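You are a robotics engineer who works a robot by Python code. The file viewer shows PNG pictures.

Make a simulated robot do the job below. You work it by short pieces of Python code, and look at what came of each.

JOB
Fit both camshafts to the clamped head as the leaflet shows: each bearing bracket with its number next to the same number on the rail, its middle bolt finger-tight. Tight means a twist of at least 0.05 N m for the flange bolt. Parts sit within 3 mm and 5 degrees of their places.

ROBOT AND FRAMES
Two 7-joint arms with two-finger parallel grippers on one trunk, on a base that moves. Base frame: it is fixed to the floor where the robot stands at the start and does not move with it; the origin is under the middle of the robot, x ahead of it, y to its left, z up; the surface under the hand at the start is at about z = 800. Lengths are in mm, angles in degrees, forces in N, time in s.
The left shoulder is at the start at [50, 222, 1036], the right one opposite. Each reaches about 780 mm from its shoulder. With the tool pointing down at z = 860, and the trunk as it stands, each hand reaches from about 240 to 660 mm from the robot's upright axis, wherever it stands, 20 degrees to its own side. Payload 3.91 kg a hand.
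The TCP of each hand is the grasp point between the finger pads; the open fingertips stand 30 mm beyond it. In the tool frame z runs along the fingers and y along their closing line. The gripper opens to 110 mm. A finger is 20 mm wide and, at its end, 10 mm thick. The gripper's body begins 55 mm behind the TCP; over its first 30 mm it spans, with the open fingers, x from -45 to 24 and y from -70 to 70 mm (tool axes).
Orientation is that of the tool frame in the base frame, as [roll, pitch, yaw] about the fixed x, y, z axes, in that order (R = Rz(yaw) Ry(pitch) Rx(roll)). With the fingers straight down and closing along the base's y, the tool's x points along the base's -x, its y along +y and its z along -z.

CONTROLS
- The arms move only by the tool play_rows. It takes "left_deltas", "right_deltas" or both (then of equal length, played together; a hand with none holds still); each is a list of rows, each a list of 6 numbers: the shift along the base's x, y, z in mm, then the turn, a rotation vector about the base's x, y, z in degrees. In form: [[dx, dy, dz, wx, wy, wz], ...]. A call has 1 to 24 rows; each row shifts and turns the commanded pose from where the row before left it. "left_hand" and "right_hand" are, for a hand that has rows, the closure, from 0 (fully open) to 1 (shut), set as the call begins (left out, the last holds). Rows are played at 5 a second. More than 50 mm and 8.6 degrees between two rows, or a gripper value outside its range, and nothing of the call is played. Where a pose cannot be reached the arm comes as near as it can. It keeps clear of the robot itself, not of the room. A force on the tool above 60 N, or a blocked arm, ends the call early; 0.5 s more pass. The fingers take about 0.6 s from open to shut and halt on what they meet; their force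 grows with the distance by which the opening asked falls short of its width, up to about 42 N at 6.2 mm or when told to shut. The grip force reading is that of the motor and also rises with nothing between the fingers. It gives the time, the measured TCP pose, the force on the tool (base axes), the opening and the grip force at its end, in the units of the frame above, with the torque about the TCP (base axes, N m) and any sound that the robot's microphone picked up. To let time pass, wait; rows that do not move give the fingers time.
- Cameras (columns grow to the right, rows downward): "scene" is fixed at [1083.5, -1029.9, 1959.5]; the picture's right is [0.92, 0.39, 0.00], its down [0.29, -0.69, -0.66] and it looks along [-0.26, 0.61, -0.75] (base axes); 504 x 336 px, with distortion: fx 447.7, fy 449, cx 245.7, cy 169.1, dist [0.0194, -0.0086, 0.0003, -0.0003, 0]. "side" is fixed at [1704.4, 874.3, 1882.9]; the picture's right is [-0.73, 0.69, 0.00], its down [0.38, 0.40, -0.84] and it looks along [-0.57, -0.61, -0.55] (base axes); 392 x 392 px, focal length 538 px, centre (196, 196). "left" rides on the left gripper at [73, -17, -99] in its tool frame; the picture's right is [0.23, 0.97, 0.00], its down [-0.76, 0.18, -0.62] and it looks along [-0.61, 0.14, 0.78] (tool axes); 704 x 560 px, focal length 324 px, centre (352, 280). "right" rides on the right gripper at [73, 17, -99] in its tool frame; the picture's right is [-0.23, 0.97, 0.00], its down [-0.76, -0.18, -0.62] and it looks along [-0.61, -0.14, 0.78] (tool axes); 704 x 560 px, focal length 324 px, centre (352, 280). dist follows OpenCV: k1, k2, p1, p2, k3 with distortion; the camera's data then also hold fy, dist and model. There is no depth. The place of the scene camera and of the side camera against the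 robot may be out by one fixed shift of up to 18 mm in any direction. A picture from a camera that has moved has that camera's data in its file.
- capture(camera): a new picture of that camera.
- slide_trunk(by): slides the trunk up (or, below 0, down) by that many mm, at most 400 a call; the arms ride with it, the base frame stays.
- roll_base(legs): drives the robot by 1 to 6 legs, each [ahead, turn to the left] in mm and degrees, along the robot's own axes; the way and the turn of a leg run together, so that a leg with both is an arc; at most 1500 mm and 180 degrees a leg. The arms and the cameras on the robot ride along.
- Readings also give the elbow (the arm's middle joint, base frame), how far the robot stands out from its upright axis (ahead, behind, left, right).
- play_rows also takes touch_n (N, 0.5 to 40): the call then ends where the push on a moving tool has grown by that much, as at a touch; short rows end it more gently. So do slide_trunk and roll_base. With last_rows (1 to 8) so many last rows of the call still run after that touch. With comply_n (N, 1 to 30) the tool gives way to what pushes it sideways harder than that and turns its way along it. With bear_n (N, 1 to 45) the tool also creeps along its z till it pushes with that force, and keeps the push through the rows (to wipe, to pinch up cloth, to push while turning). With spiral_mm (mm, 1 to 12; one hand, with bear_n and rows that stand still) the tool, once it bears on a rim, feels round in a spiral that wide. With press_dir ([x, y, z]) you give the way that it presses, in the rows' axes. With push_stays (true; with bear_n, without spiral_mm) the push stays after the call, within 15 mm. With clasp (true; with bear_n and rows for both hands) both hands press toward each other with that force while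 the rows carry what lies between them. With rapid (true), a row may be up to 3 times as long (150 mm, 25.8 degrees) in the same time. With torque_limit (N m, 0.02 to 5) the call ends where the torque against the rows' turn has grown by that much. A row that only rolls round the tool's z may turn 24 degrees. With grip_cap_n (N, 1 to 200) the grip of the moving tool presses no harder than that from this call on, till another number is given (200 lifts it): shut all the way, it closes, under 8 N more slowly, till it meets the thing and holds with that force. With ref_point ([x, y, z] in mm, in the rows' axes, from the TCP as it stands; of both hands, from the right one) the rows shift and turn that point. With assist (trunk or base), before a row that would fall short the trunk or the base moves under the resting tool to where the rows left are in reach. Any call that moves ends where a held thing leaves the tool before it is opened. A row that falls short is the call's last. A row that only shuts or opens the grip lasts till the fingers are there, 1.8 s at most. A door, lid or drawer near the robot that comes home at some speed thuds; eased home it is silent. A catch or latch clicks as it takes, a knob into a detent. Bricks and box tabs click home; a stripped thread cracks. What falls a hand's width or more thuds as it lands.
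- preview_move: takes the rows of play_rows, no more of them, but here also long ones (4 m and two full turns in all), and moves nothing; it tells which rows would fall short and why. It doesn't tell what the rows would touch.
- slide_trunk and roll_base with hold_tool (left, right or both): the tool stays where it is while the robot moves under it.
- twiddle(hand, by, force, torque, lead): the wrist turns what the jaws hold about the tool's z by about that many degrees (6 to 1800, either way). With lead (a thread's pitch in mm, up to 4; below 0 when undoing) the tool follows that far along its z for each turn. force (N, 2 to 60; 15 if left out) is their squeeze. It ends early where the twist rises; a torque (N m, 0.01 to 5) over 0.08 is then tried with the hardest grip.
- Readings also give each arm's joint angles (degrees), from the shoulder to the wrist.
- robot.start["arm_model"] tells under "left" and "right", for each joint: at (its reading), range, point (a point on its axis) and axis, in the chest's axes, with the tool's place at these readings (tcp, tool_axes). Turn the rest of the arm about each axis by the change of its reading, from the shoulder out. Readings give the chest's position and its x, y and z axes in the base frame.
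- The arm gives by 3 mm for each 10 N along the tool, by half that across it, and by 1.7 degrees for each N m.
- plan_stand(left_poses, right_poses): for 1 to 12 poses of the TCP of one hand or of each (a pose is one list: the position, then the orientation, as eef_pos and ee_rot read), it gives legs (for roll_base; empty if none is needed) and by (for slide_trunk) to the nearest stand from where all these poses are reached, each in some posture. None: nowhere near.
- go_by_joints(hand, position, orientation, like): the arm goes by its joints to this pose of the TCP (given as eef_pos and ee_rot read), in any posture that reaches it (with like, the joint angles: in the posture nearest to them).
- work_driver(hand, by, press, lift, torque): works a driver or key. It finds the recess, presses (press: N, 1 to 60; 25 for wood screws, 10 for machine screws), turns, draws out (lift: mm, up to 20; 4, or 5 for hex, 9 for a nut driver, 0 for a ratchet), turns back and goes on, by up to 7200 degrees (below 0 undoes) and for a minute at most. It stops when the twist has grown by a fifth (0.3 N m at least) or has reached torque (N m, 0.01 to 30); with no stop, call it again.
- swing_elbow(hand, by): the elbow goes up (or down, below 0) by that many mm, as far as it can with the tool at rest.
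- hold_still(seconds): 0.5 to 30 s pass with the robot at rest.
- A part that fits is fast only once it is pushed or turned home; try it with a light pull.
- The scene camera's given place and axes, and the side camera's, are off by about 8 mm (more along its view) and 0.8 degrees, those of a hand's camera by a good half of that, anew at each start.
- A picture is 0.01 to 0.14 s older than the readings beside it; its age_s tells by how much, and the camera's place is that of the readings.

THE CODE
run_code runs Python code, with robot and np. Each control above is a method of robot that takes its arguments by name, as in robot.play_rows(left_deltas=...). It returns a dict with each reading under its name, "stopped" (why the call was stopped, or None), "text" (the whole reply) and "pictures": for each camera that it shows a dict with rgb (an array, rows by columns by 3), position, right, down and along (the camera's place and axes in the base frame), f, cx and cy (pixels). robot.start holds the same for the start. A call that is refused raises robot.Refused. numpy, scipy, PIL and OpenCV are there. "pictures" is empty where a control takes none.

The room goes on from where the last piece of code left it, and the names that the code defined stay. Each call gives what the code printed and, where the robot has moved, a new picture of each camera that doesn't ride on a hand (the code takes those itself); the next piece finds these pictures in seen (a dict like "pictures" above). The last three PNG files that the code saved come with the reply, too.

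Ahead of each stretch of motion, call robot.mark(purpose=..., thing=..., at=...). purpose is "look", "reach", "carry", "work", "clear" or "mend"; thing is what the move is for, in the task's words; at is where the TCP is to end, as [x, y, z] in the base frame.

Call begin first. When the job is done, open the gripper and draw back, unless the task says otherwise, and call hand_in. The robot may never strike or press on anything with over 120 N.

Request:
begin()

```text
The code runs in /workdir/runs/start0.
t: 0.0
left_eef_pos: [335.2, 66.1, 1122.0]
left_ee_rot: [180.0, 0.0, 179.9]
left_contact_force: [-0.5, 0.0, 0.0]
left_ft_torque: [0.01, -0.01, -0.03]
left_opening: 109.6
left_gripper_force: 0.1
left_joint angles: [119.2, 22.5, -70.8, 94.6, -57.4, 115.2, -95.6]
left_elbow: [294.5, 318.3, 1182.7]
right_eef_pos: [365.2, -326.2, 1189.3]
right_ee_rot: [179.8, 0.0, -179.9]
right_contact_force: [0.0, -0.2, 0.3]
right_ft_torque: [-0.02, -0.01, 0.03]
right_opening: 109.9
right_gripper_force: 0.0
right_joint angles: [-15.0, 136.6, 44.0, 79.2, -45.7, 113.7, -156.4]
right_elbow: [120.8, -418.6, 1250.2]
trunk travel left (down, up): [-278.0, 204.0]
robot x, y, heading: [3.0, 3.1, -0.0]
stands out: [409.0, 293.0, 385.0, 488.0]
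chest position: [0.7, -0.7, 1036.2]
chest axes: [[1.0, 0.0, 0.0], [0.0, 1.0, 0.0], [0.0, 0.0, 1.0]]
at 0 s; pictures: scene, side
```

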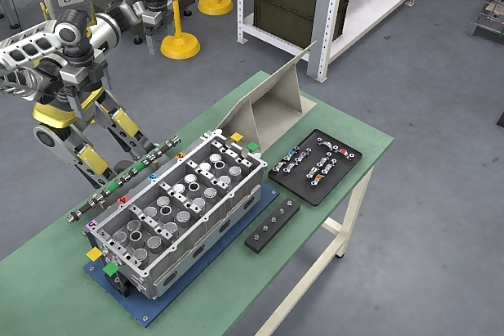

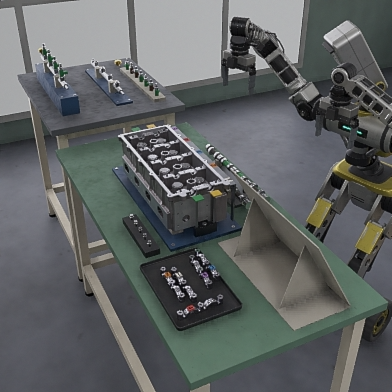

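```python
from PIL import Image
import cv2, json
print(robot.start.keys())
print(robot.start['arm_model'])
print([m for m in dir(robot) if not m.startswith('_')])
P={}
for c in ['scene','side','left','right']:
    r=robot.capture(camera=c)
    P[c]=r['pictures'][c]
    print(c,{k:v for k,v in P[c].items() if k!='rgb'})
print(r['text'])
def sv(p,name,s=1,box=None):
    a=p['rgb'] if isinstance(p,dict) else p
    im=Image.fromarray(np.array(a,dtype=np.uint8))
    if box: im=im.crop(box)
    if s!=1: im=im.resize((int(im.width*s),int(im.height*s)),Image.LANCZOS)
    im.save(name)
sv(P['left'],'l.png',2);sv(P['right'],'r.png',2);sv(P['scene'],'s.png',3)
```

```text
dict_keys(['stopped', 'text', 't', 'left_eef_pos', 'left_ee_rot', 'left_contact_force', 'left_ft_torque', 'left_opening', 'left_gripper_force', 'left_joint angles', 'left_elbow', 'right_eef_pos', 'right_ee_rot', 'right_contact_force', 'right_ft_torque', 'right_opening', 'right_gripper_force', 'right_joint angles', 'right_elbow', 'trunk travel left (down, up)', 'robot x, y, heading', 'stands out', 'chest position', 'chest axes', 'pictures', 'arm_model'])
{'left': {'at': [119.23, 22.5, -70.81, 94.61, -57.44, 115.16, -95.65], 'range': [[-66.0, 170.0], [-23.0, 147.0], [-147.0, 147.0], [2.0, 144.0], [-164.0, 164.0], [-115.0, 115.0], [-172.0, 172.0]], 'point': [[50.0, 157.8, 0.0], [50.0, 222.2, 0.0], [122.0, 256.4, 40.3], [293.0, 318.7, 143.5], [317.6, 241.9, 192.5], [335.1, 65.6, 275.8], [335.1, 65.5, 220.8]], 'axis': [[0.0, -1.0, 0.0], [-0.4884, 0.0, 0.8726], [-0.8062, -0.3827, -0.4512], [0.571, -0.3037, -0.7627], [-0.0896, 0.9005, -0.4256], [0.9951, 0.099, 0.0], [0.0, 0.0004, 1.0]], 'slides': [False, False, False, False, False, False, False], 'tcp': [335.1, 65.5, 85.8], 'tool_axes': [[-1.0, -0.0006, 0.0], [-0.0006,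 1.0, -0.0004], [0.0, -0.0004, -1.0]]}, 'right': {'at': [-15.0, 136.62, 44.05, 79.19, -45.73, 113.71, -156.39], 'range': [[-66.0, 170.0], [-23.0, 147.0], [-147.0, 147.0], [2.0, 144.0], [-164.0, 164.0], [-115.0, 115.0], [-172.0, 172.0]], 'point': [[50.0, -157.8, 0.0], [50.0, -222.2, 0.0], [66.8, -283.6, 62.7], [122.3, -416.5, 214.5], [200.2, -398.0, 264.3], [364.5, -326.0, 343.0], [364.4, -326.0, 288.0]], 'axis': [[0.0, -1.0, 0.0], [-0.9659, 0.0, 0.2587], [0.1881, -0.6868, 0.7021], [-0.5439, 0.5224, 0.6567], [0.8386, 0.3676, 0.4021], [-0.4021, 0.9156, 0.0015], [-0.0007, 0.0013, -1.0]], 'slides': [False, False, False, False, False, False, False], 'tcp': [364.3, -325.8, 153.0], 'tool_axes': [[-1.0, -0.0017, 0.0007], [-0.0017, 1.0, 0.0013], [-0.0007, 0.0013, -1.0]]}}
['Refused', 'start']
scene {'position': array([ 1083.5, -1029.9,  1959.5]), 'right': array([0.9221, 0.3869, 0.    ]), 'down': array([ 0.2903, -0.6919, -0.661 ]), 'along': array([-0.2557,  0.6096, -0.7504]), 'f': 447.7, 'cx': 245.7, 'cy': 169.1, 'fy': 449.0, 'dist': array([ 0.0194, -0.0086,  0.0003, -0.0003,  0.    ]), 'model': 'radial', 'age_s': 0.064}
side {'position': array([1704.4,  874.3, 1882.9]), 'right': array([-0.7273,  0.6863,  0.    ]), 'down': array([ 0.3754,  0.3979, -0.8371]), 'along': array([-0.5745, -0.6089, -0.547 ]), 'f': 538.5, 'cx': 196.0, 'cy': 196.0, 'age_s': 0.052}
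left {'position': array([ 261.4,   47.5, 1220.8]), 'right': array([-2.264e-01,  9.740e-01, -4.000e-04]), 'down': array([0.762 , 0.1774, 0.6227]), 'along': array([ 0.6066,  0.1407, -0.7824]), 'f': 323.5, 'cx': 352.0, 'cy': 280.0, 'age_s': 0.046}
right {'position': array([ 290.6, -310. , 1286.4]), 'right': array([0.2254, 0.9742, 0.0018]), 'down': array([ 0.7621, -0.1774,  0.6228]), 'along': array([ 0.6071, -0.139 , -0.7824]), 'f': 323.5, 'cx': 352.0, 'cy': 280.0, 'age_s': 0.037}
taken
at 0 s; pictures: l.png, r.png, s.png
```

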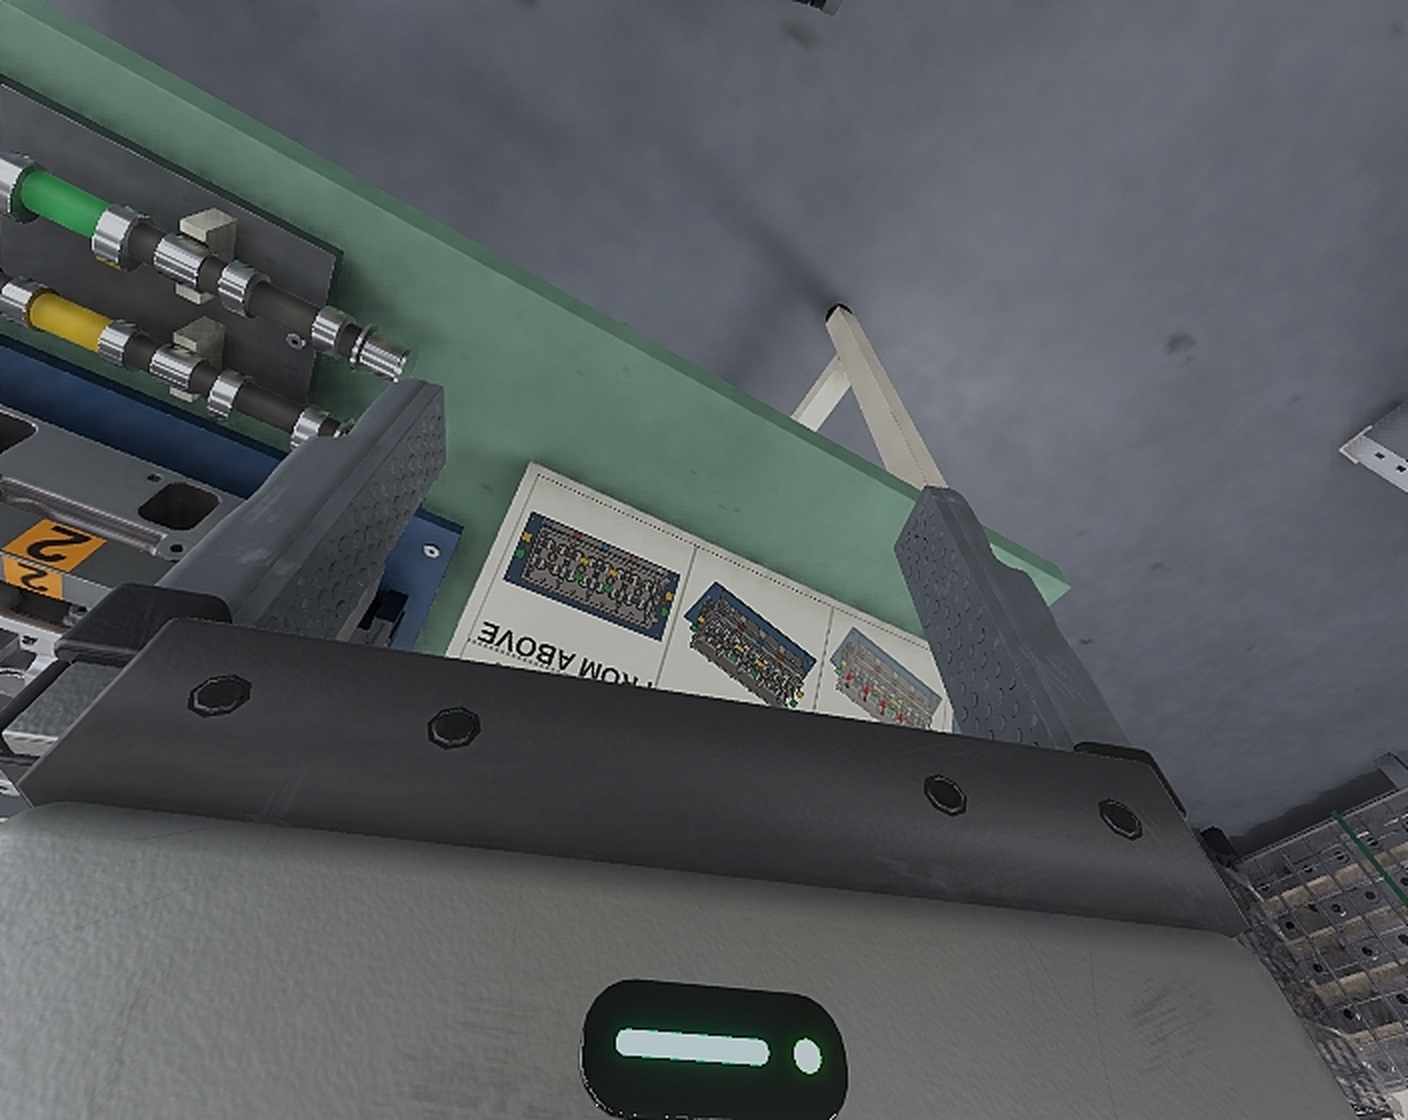

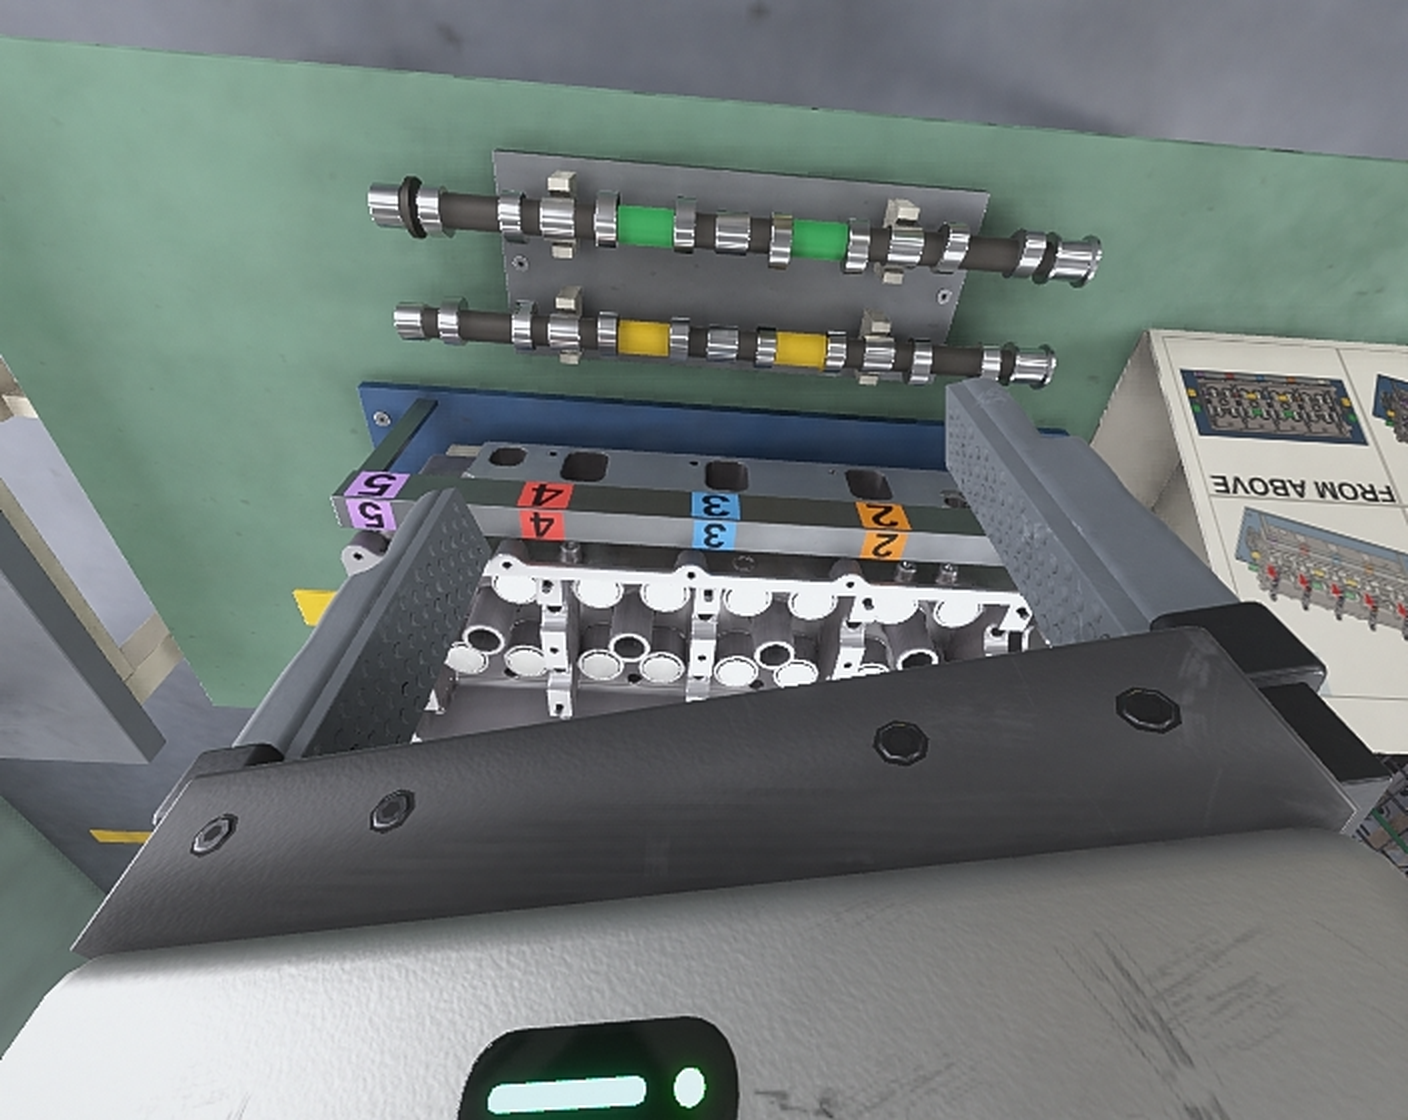

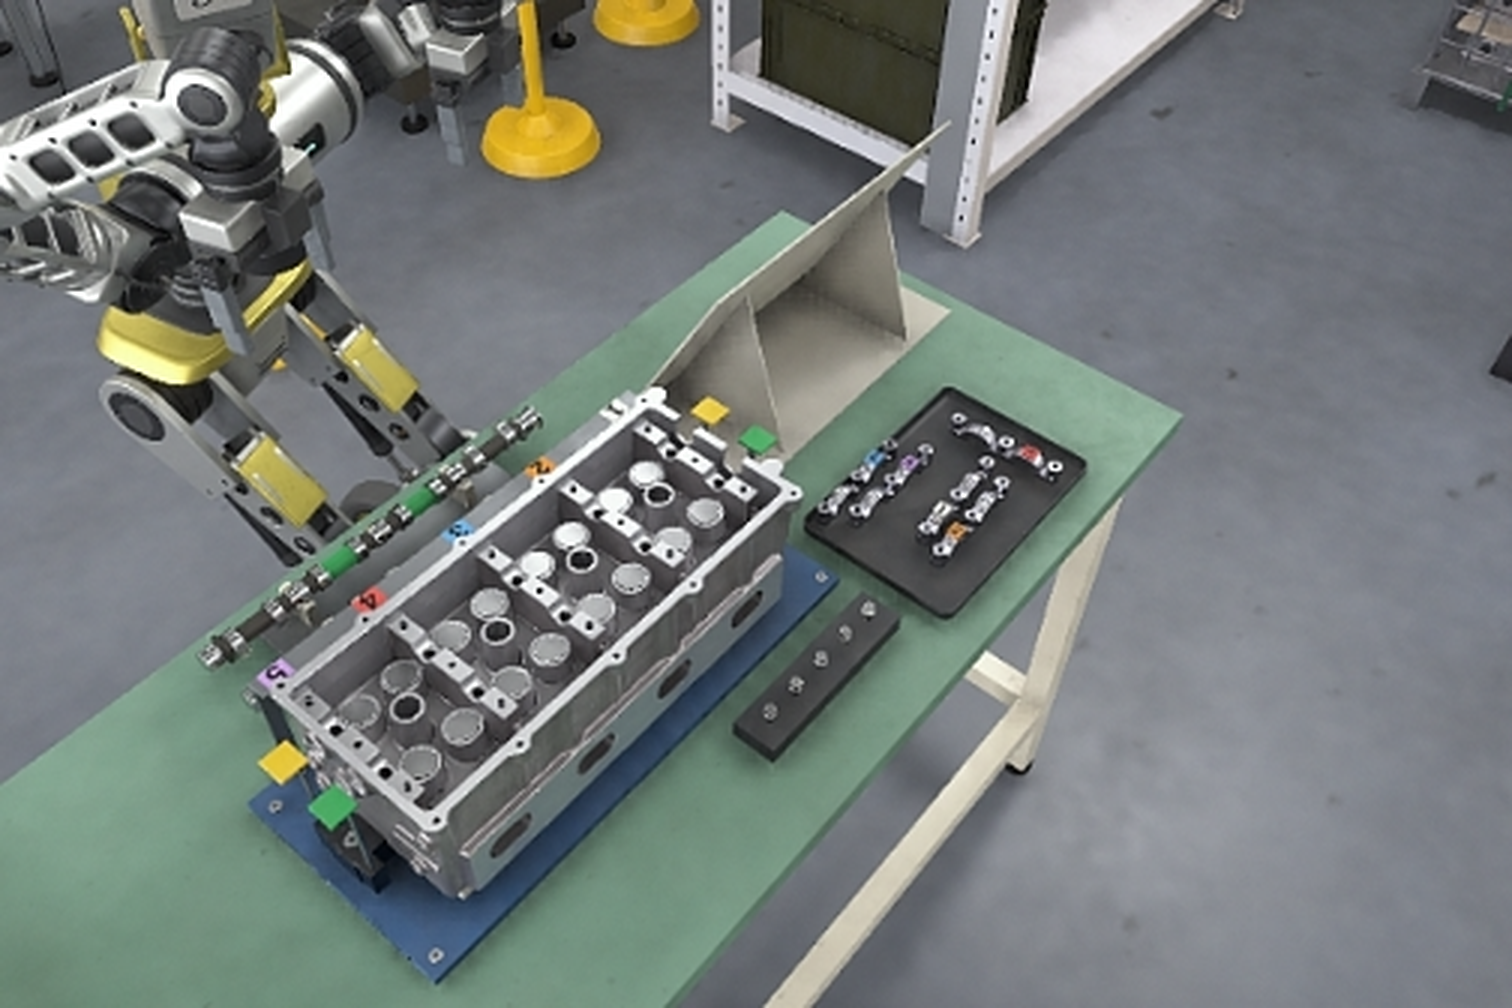

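```python
from scipy.spatial.transform import Rotation as Rot
np.set_printoptions(precision=1,suppress=True,linewidth=150)
def ray(p,u,v):
    if 'dist' in p:
        K=np.array([[p['f'],0,p['cx']],[0,p['fy'],p['cy']],[0,0,1]])
        x,y=cv2.undistortPoints(np.array([[[u,v]]],dtype=np.float64),K,np.array(p['dist']))[0,0]
    else:
        x=(u-p['cx'])/p['f'];y=(v-p['cy'])/p['f']
    d=x*np.array(p['right'])+y*np.array(p['down'])+np.array(p['along'])
    return np.array(p['position'],float),d/np.linalg.norm(d)
def onz(p,u,v,z):
    o,d=ray(p,u,v);return o+d*(z-o[2])/d[2]
def proj(p,X):
    X=np.asarray(X,float);d=X-np.array(p['position'])
    z=d@np.array(p['along']);x=d@np.array(p['right'])/z;y=d@np.array(p['down'])/z
    if 'dist' in p:
        k1,k2,p1,p2,k3=p['dist'];r2=x*x+y*y;s=1+k1*r2+k2*r2*r2+k3*r2**3
        x,y=x*s+2*p1*x*y+p2*(r2+2*x*x),y*s+p1*(r2+2*y*y)+2*p2*x*y
    return np.stack([p['cx']+p['f']*x,p['cy']+p.get('fy',p['f'])*y],-1)
def tri(obs):
    A=np.zeros((3,3));b=np.zeros(3);L=[]
    for p,u,v in obs:
        o,d=ray(p,u,v);M=np.eye(3)-np.outer(d,d);A+=M;b+=M@o;L.append((o,M))
    X=np.linalg.solve(A,b)
    return X,[round(float(np.linalg.norm(M@(X-o))),1) for o,M in L]
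sv(P['side'],'s.png',4)
sv(np.rot90(P['left']['rgb'][215:375,210:490],2),'l.png',5)
sv(np.rot90(P['right']['rgb'][155:380,540:704],2),'r.png',6)
```

```text
at 0 s; pictures: s.png, l.png, r.png
```

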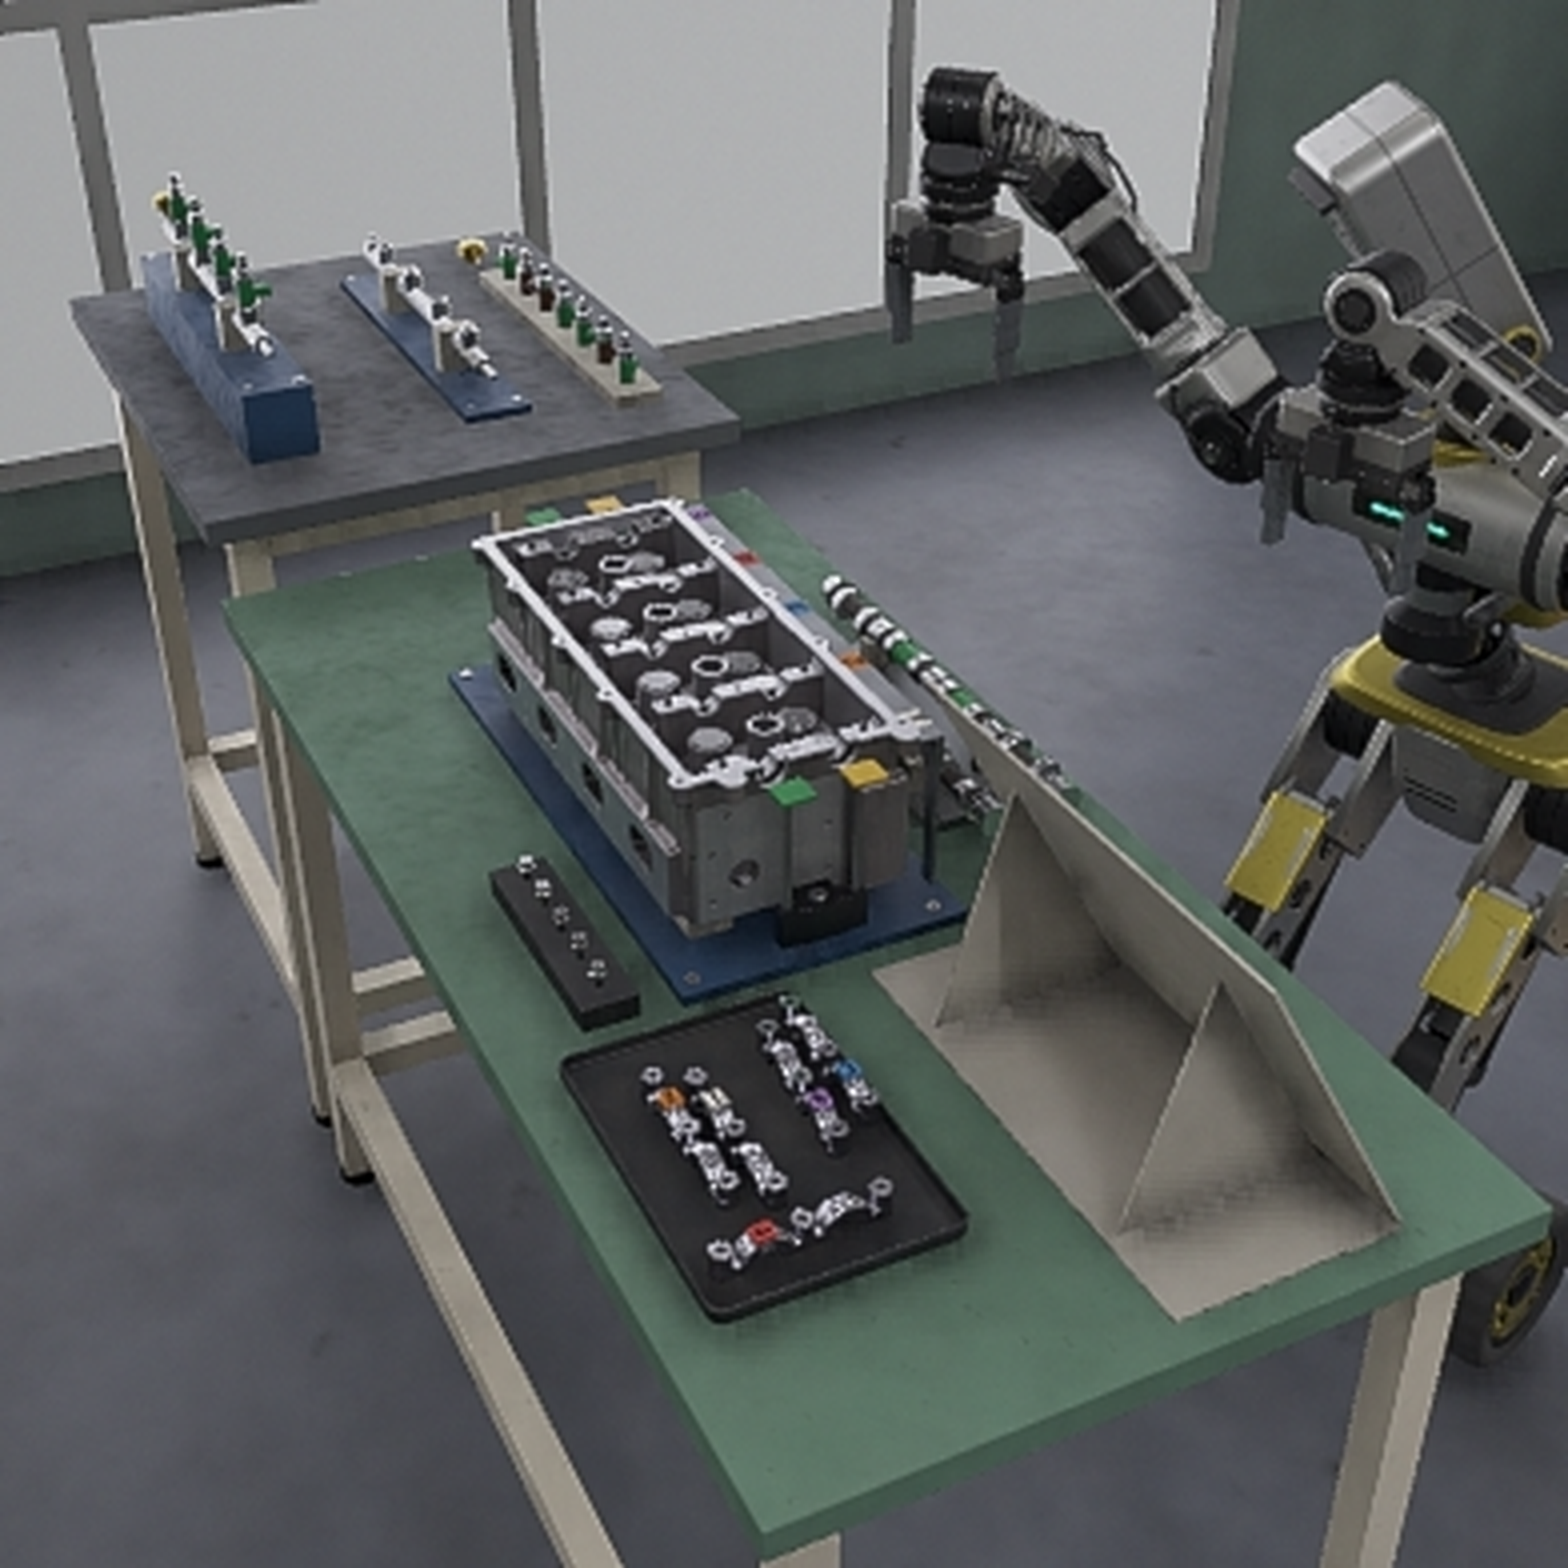

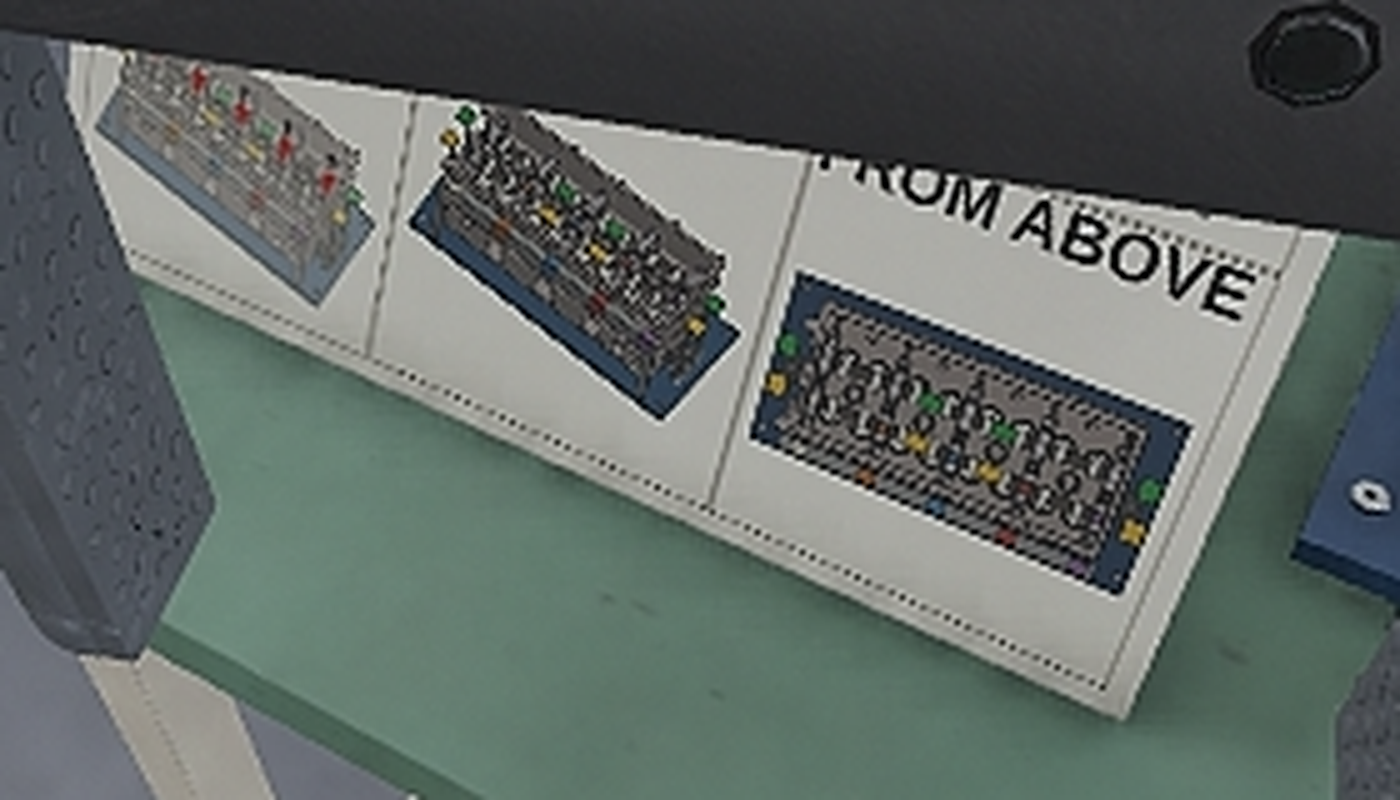

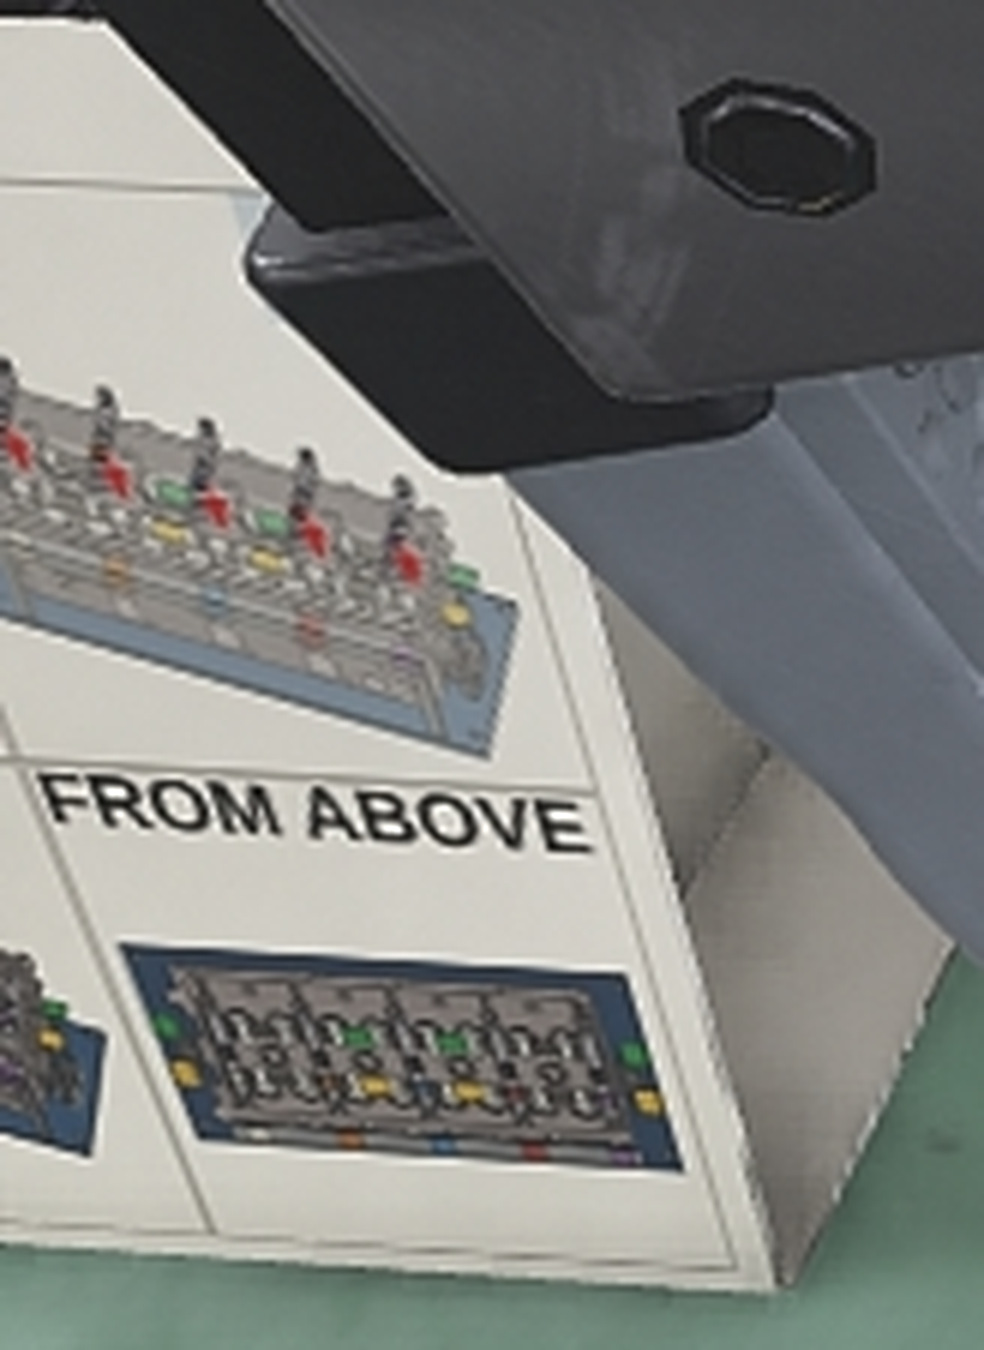

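```python
S,D,L0,R0=P['scene'],P['side'],P['left'],P['right']
def t2(n,a,b):
    X,e=tri([(S,a[0]/3,a[1]/3),(D,b[0]/4,b[1]/4)]);print(n,X,e);return X
t2('tab near-left',(783,210),(1552,1205));t2('tab far-left',(1183,413),(765,1535))
t2('leaf top L',(948,122),(1273,990));t2('leaf top R',(720,302),(945,700))
t2('head far L',(795,492),(678,780));t2('head far R',(437,820),(480,543));t2('head near R',(282,685),(672,505))
t2('yellow L',(710,410),(863,772));t2('green L',(757,439),(793,792))
t2('yellow R',(283,762),(603,505));t2('green R',(333,806),(541,516))
t2('bolt R',(770,711),(526,862));t2('bolt L',(868,608),(597,968))
t2('red',(1030,454),(762,1231));t2('orange',(956,531),(670,1098));t2('blue',(876,459),(848,1071));t2('purple',(909,464),(819,1101));t2('white',(941,511),(715,1099))
t2('plate screw farL',(821,577),(692,978));t2('plate screw farR',(435,955),(465,674))
t2('2',(540,467),(851,659));t2('3',(457,530),(794,606));t2('4',(368,600),(745,557))
for n,(u,v) in dict(a=(531,462),b=(1070,585),c=(432,550)).items(): print(n,onz(L0,u/2,v/2,800))
print(tri([(L0,531/2,462/2),(R0,1150/2,330/2)]))
print(tri([(L0,295/2,341/2),(R0,943/2,296/2)]))
print('green band',tri([(L0,62/2,200/2),(R0,820/2,240/2)]))
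print('yellow band',tri([(L0,68/2,320/2),(R0,802/2,350/2)]))
print('2',tri([(L0,55/2,545/2),(R0,883/2,516/2)]))
```

```text
tab near-left [541.7 440.3 806.6] [7.7, 7.7]
tab far-left [1136.   260.7  801.1] [4.3, 4.3]
leaf top L [ 782.8  335.4 1070.5] [6.8, 6.8]
leaf top R [ 658.4  -50.2 1056.4] [7.8, 7.8]
head far L [ 800.  -196.   977.2] [6.6, 6.6]
head far R [ 661.2 -636.9  972.2] [8.0, 8.0]
head near R [ 472.2 -578.5  972.4] [10.9, 10.9]
yellow L [ 675.3 -116.9  968.1] [8.2, 8.2]
green L [ 735.1 -134.7  966.8] [7.2, 7.2]
yellow R [ 511.6 -637.6  963.4] [9.6, 9.6]
green R [ 573.9 -656.3  964.9] [9.0, 9.0]
bolt R [ 838.9 -353.2  836.3] [5.6, 5.6]
bolt L [ 887.3 -198.3  837.9] [6.3, 6.3]
red [983.8  93.9 828.2] [4.2, 4.2]
orange [939.3 -52.1 827.6] [5.2, 5.2]
blue [822.9  16.1 828.1] [5.6, 5.6]
purple [860.6  24.3 826.9] [5.9, 5.9]
white [915.2 -29.6 826.6] [5.2, 5.2]
plate screw farL [ 822.  -160.7  814.2] [6.1, 6.1]
plate screw farR [ 658.  -685.1  809. ] [9.0, 9.0]
2 [ 549.5 -255.7  964.4] [9.5, 9.5]
3 [ 516.2 -360.5  963.5] [10.9, 10.9]
4 [ 481.9 -464.2  961.4] [10.1, 10.1]
a [526.2 -22.9 800. ]
b [543.2 435.  800. ]
c [628.1 -96.8 800. ]
(array([526.9, -22.5, 801.5]), [1.3, 1.3])
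(array([ 465.6, -174.7,  808.5]), [0.0, 0.0])
green band (array([ 398.5, -260.3,  845.3]), [1.5, 1.5])
yellow band (array([ 465.9, -280.5,  844.6]), [1.4, 1.4])
2 (array([ 550.5, -250. ,  939. ]), [0.3, 0.3])
at 0 s; pictures: none, as the robot has not moved
```

```python
TH=np.radians(-17.45)
def setTH(t):
    global TH,RT
    TH=np.radians(t);RT=Rot.from_euler('z',TH).as_matrix()
setTH(-17.45)
def W(a,b=None,z=None):
    return RT@np.array([a,b,z] if b is not None else a,float)
def T(X): return RT.T@np.asarray(X,float)
RD=np.diag([-1.,1,-1])
def ori(yaw=0,tilt=0,side=0):
    # in bench frame: tool down, spun by yaw about vertical, then fingers tilted ahead by tilt
    return RT@Rot.from_euler('x',side,degrees=True).as_matrix()@Rot.from_euler('y',-tilt,degrees=True).as_matrix()@Rot.from_euler('z',yaw,degrees=True).as_matrix()@RD
def eul(R): return Rot.from_matrix(R).as_euler('xyz',degrees=True)
def pose(p,R): return [float(x) for x in list(p)+list(eul(R))]
for n,(u,v) in dict(shelf1=(963,243),shelf2=(728,128),cage=(1415,105),legFL=(1020,772),yel=(540,150),blk=(1492,372)).items(): print(n,T(onz(S,u/3,v/3,0)))
print('leg NL',T(onz(L0,838/2,310/2,0)))
for n,(u,v) in dict(legFR=(355,1178),g1=(207,862),g2=(322,1120),wheel=(1490,1360)).items(): print(n,T(onz(D,u/4,v/4,0)))
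r=robot.plan_stand(left_poses=[pose(W(458,-20,865),ori(-90)),pose(W(742,-20,980),ori(-90))],right_poses=[pose(W(458,-345,865),ori(90)),pose(W(742,-345,980),ori(90))]);print(r['text'])
r=robot.plan_stand(left_poses=[pose(W(906,0,860),ori(0)),pose(W(710,0,1000),ori(0))]);print(r['text'])
r=robot.plan_stand(left_poses=[pose(W(910,380,850),ori(0))]);print(r['text'])
r=robot.plan_stand(right_poses=[pose(W(910,250,850),ori(0))]);print(r['text'])
for a in [760,790,820,850,880]:
    r=robot.plan_stand(left_poses=[pose(W(a,20,860),ori(0))],right_poses=[pose(W(a,-400,860),ori(0))]);print(a,r['text'])
```

```text
shelf1 [ 100.9 1632.9    0. ]
shelf2 [-629.6 1639.2    0. ]
cage [ 680.3 2877.9    0. ]
legFL [961.6 518.6   0. ]
yel [-928.9 1256.7    0. ]
blk [1204.9 1986.5   -0. ]
leg NL [439.1 530.4   0. ]
legFR [ 980.2 -672.1    0. ]
g1 [  986.  -1434.6     0. ]
g2 [ 987.9 -794.6    0. ]
wheel [-93.2 176.5   0. ]
legs: [[0.0, -56.3], [270.4, 0.0], [0.0, 41.3]]
by: 200.0
legs: [[0.0, -45.0], [212.1, 0.0], [0.0, -45.0]]
by: 0.0
legs: [[0.0, -23.6], [1309.8, 0.0], [0.0, 23.6]]
by: 0.0
legs: [[0.0, 18.4], [237.2, 0.0], [0.0, 41.6]]
by: 0.0
760 legs: [[0.0, -33.7], [270.4, 0.0], [0.0, 18.7]]
by: 0.0
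790 legs: [[0.0, -33.7], [270.4, 0.0], [0.0, 18.7]]
by: 0.0
820 legs: [[0.0, -33.7], [270.4, 0.0], [0.0, 18.7]]
by: 0.0
850 legs: [[0.0, -23.6], [1309.8, 0.0], [0.0, 8.6]]
by: 0.0
880 legs: [[0.0, -23.6], [1309.8, 0.0], [0.0, 8.6]]
by: 0.0
at 0 s; pictures: scene, side
```

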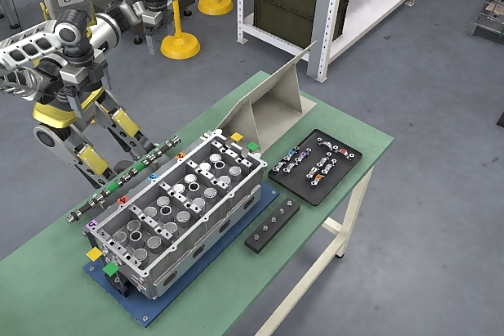

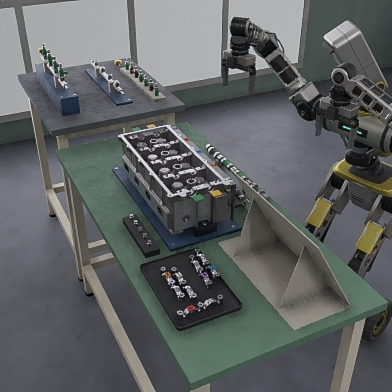

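```python
from scipy.spatial.transform import Slerp
from scipy.ndimage import gaussian_filter1d
ST=dict(robot.start)
def upd(r):
    for k,v in r.items():
        if k!='pictures': ST[k]=v
    return r
def cur(h): return np.array(ST[h+'_eef_pos'],float),Rot.from_euler('xyz',ST[h+'_ee_rot'],degrees=True).as_matrix()
def show(r,hs=('left','right')):
    print('t',r.get('t'),'stopped:',r['stopped'])
    for h in hs:
        p,R=cur(h)
        with np.printoptions(precision=2):
            print(h,'T',T(p).round(1),'rotT',eul(RT.T@R@RD.T).round(1),'F',T(ST[h+'_contact_force']).round(1),'M',T(ST[h+'_ft_torque']),'open',ST[h+'_opening'],'gf',ST[h+'_gripper_force'],'\n   q',ST[h+'_joint angles'],'elbT',T(ST[h+'_elbow']).round(0))
    known=('t:','left_','right_','trunk travel','robot x','stands out','chest ')
    for l in r['text'].split('\n'):
        if not l.startswith(known): print('  |',l)
def mkrows(paths,step=35,ang=7.5,blend=25,start=None,ease=True):
    # paths: {hand:[(pos,R),...]} equal numbers of waypoints, played in step
    hs=list(paths);wp={h:[(start[h] if start else cur(h))]+list(paths[h]) for h in hs}
    n=len(wp[hs[0]]);dur=[]
    for i in range(n-1):
        d=1e-3
        for h in hs:
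            d=max(d,np.linalg.norm(wp[h][i+1][0]-wp[h][i][0])/step,np.degrees(Rot.from_matrix(wp[h][i+1][1]@wp[h][i][1].T).magnitude())/ang)
        dur.append(d)
    tk=np.r_[0,np.cumsum(dur)];tot=tk[-1]
    if ease and tot>2:
        N=int(np.ceil(tot+1.6));v=np.ones(N);v[0]=v[-1]=0.4;v[1]=v[-2]=0.8
    else:
        N=max(1,int(np.ceil(tot)));v=np.ones(N)
    ts=np.r_[0,np.cumsum(v)]/v.sum()*tot;ts[-1]=tot
    out={}
    for h in hs:
        Pp=np.array([w[0] for w in wp[h]]);tt=np.linspace(0,tot,801)
        X=np.stack([np.interp(tt,tk,Pp[:,k]) for k in range(3)],1)
        if n>2 and blend>0:
            sg=min(blend/step/2/tot*800,150)
            Xe=np.vstack([2*X[0]-X[:0:-1],X,2*X[-1]-X[-2::-1]]);X=gaussian_filter1d(Xe,sg,axis=0)[800:1601]
        Xs=np.stack([np.interp(ts,tt,X[:,k]) for k in range(3)],1)
        Rs=Slerp(tk,Rot.from_matrix([w[1] for w in wp[h]]))(np.clip(ts,0,tot))
        out[h]=[[float(x) for x in list(Xs[i+1]-Xs[i])+list((Rs[i+1]*Rs[i].inv()).as_rotvec(degrees=True))] for i in range(N)]
    return out
def play(rows,quiet=False,**kw):
    hs=list(rows);N=len(rows[hs[0]])
    for i in range(0,N,24):
        r=upd(robot.play_rows(**{h+'_deltas':rows[h][i:i+24] for h in hs},**kw))
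        if r['stopped']: break
    if not quiet or r['stopped']: show(r,hs)
    return r
def prev(rows):
    rr={}
    for h,v in rows.items():
        v=list(v)
        while len(v)>24:
            w=[]
            for i in range(0,len(v),2):
                if i+1<len(v):
                    a,b=np.array(v[i]),np.array(v[i+1]);w.append([float(x) for x in list(a[:3]+b[:3])+list((Rot.from_rotvec(b[3:],degrees=True)*Rot.from_rotvec(a[3:],degrees=True)).as_rotvec(degrees=True))])
                else: w.append(v[i])
            v=w
        rr[h+'_deltas']=v
    r=robot.preview_move(**rr);print('preview:',r['text']);return r
def cap(c): return robot.capture(camera=c)['pictures'][c]
def mark(purpose,thing,at): robot.mark(purpose=purpose,thing=thing,at=[float(x) for x in at])
Rl=ori(0,50)@Rot.from_euler('z',10,degrees=True).as_matrix()
CAMT={'left':np.array([73,-17,-99.]),'right':np.array([73,17,-99.])}
CAM={}
for h,p in (('left',L0),('right',R0)):
    x,R=cur(h);CAM[h]=dict(position=R.T@(p['position']-x),right=R.T@p['right'],down=R.T@p['down'],along=R.T@p['along'])
    with np.printoptions(precision=4): print(CAM[h])
def vcam(h,x,R):
    c=CAM[h];return dict(position=x+R@c['position'],right=R@c['right'],down=R@c['down'],along=R@c['along'],f=323.5,cx=352,cy=280)
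xl=W(480,345,1040)
vc=vcam('left',xl,Rl);print(T(vc['position']))
print(proj(vc,np.array([W(509,136,801),W(509,555,801),W(645,136,1060),W(645,555,1060)])))
rows=mkrows({'left':[(xl,Rl)]});prev(rows);
```

```text
{'position': array([ 73.7674, -18.7288, -98.8   ]), 'right': array([0.2281, 0.9736, 0.0004]), 'down': array([-0.7617,  0.1787, -0.6227]), 'along': array([-0.6064,  0.1418,  0.7824])}
{'position': array([ 74.5716,  16.669 , -97.0424]), 'right': array([-0.2271,  0.9738,  0.0016]), 'down': array([-0.7618, -0.1766, -0.6234]), 'along': array([-0.6069, -0.1428,  0.7819])}
[ 355.5  339.4 1045.4]
[[ -67.1 -247.2]
 [ 778.2 -166.4]
 [ 106.4  294.9]
 [ 575.3  314.2]]
preview: every row is in reach
at 0 s; pictures: scene, side
```

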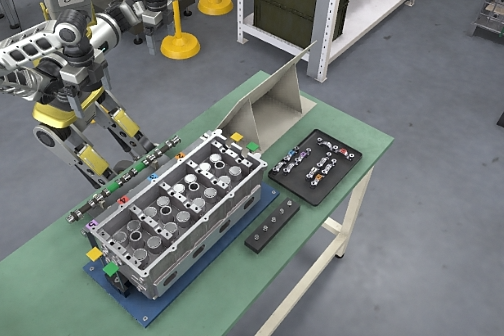

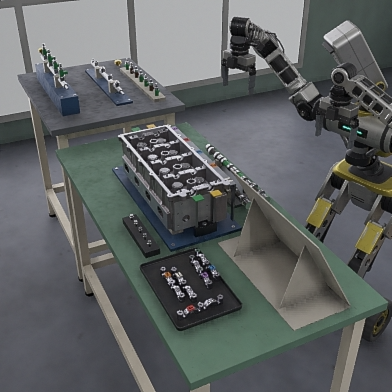

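```python
for tilt,a,z in [(30,460,1020),(35,450,1000),(40,430,990),(25,470,1020),(30,440,1010)]:
    Rl=ori(0,tilt)@Rot.from_euler('z',12,degrees=True).as_matrix()
    vc=vcam('left',W(a,345,z),Rl);print(tilt,a,z,T(vc['position']),proj(vc,np.array([W(509,136,801),W(509,555,801),W(645,136,1060),W(645,555,1060)])).ravel())
```

```text
30 460 1020 [ 344.7  342.  1067.5] [ 83.1  30.4 624.   44.4 107.6 395.2 587.9 400.9]
35 450 1000 [ 331.   342.  1037.3] [ 68.5  33.  638.4  47.7 117.7 399.  577.7 404.4]
40 430 990 [ 308.2  342.  1016.8] [ 70.7  41.4 635.9  55.8 137.1 387.5 558.7 392.6]
25 470 1020 [ 359.3  342.  1077.4] [ 90.   46.2 616.7  59.5  90.1 414.4 604.6 420.1]
30 440 1010 [ 324.7  342.  1057.5] [ 97.8  65.1 608.3  77.6 119.5 407.6 575.7 412.8]
at 0 s; pictures: none, as the robot has not moved
```

```python
Rl=ori(0,52)@Rot.from_euler('z',12,degrees=True).as_matrix();xl=W(460,350,1075)
vc=vcam('left',xl,Rl);print(T(vc['position']),proj(vc,np.array([W(567,136,910),W(567,555,910),W(645,136,1060),W(645,555,1060)])).ravel())
rows=mkrows({'left':[(xl,Rl)]});prev(rows)
mark('look','leaflet',xl)
r=play(rows)
L1=cap('left');sv(np.rot90(L1['rgb'],2),'l.png',2.4,(0,200,704,560))
```

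```text
[ 335.3  347.  1075.9] [ 51.8  36.2 640.8  51.3 125.8 256.6 563.8 264.1]
preview: every row is in reach
t 2.5 stopped: None
left T [ 459.1  349.1 1076.4] rotT [ 14.9 -50.3 -18.8] F [ 0.8 -0.6  0.7] M [ 0.01  0.03 -0.06] open 109.6 gf 0.0 
   q [108.8, 54.4, -83.2, 106.2, -104.5, 66.3, -152.3] elbT [  82.  501. 1098.]
  | left joints allow a turn about the tool's z of: [20.0, -330.0]
at 2 s; pictures: scene, side, l.png
```

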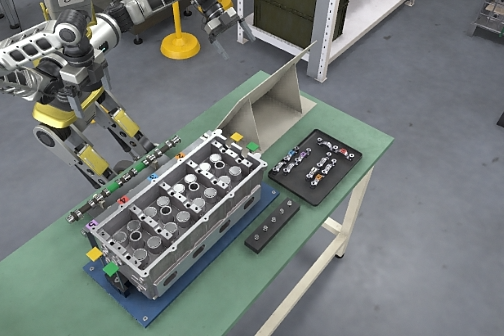

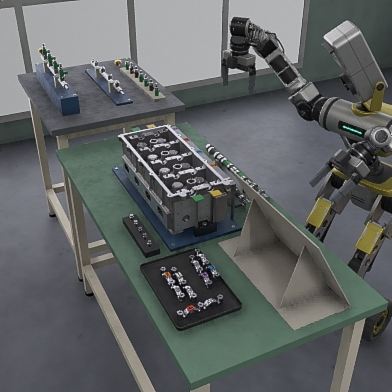

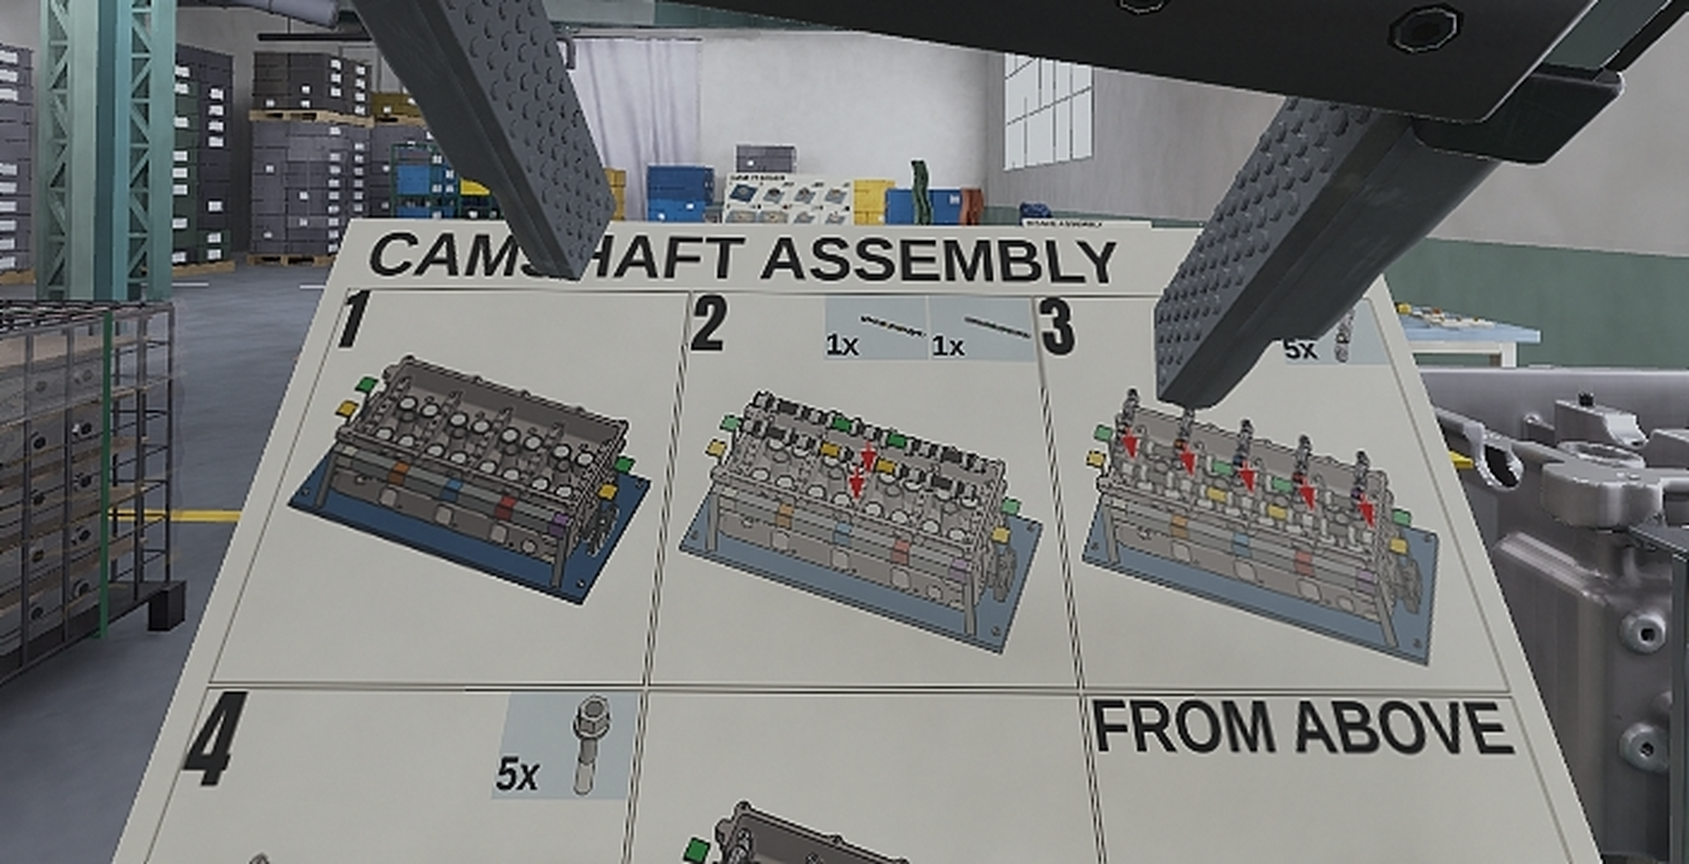

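```python
A=np.rot90(L1['rgb'],2)
sv(A,'a.png',9,(275,315,445,485))
sv(A,'b.png',9,(440,315,610,485))
sv(np.rot90(R0['rgb'][60:380,150:570],2),'c.png',4)
```

```text
at 2 s; pictures: a.png, b.png, c.png
```

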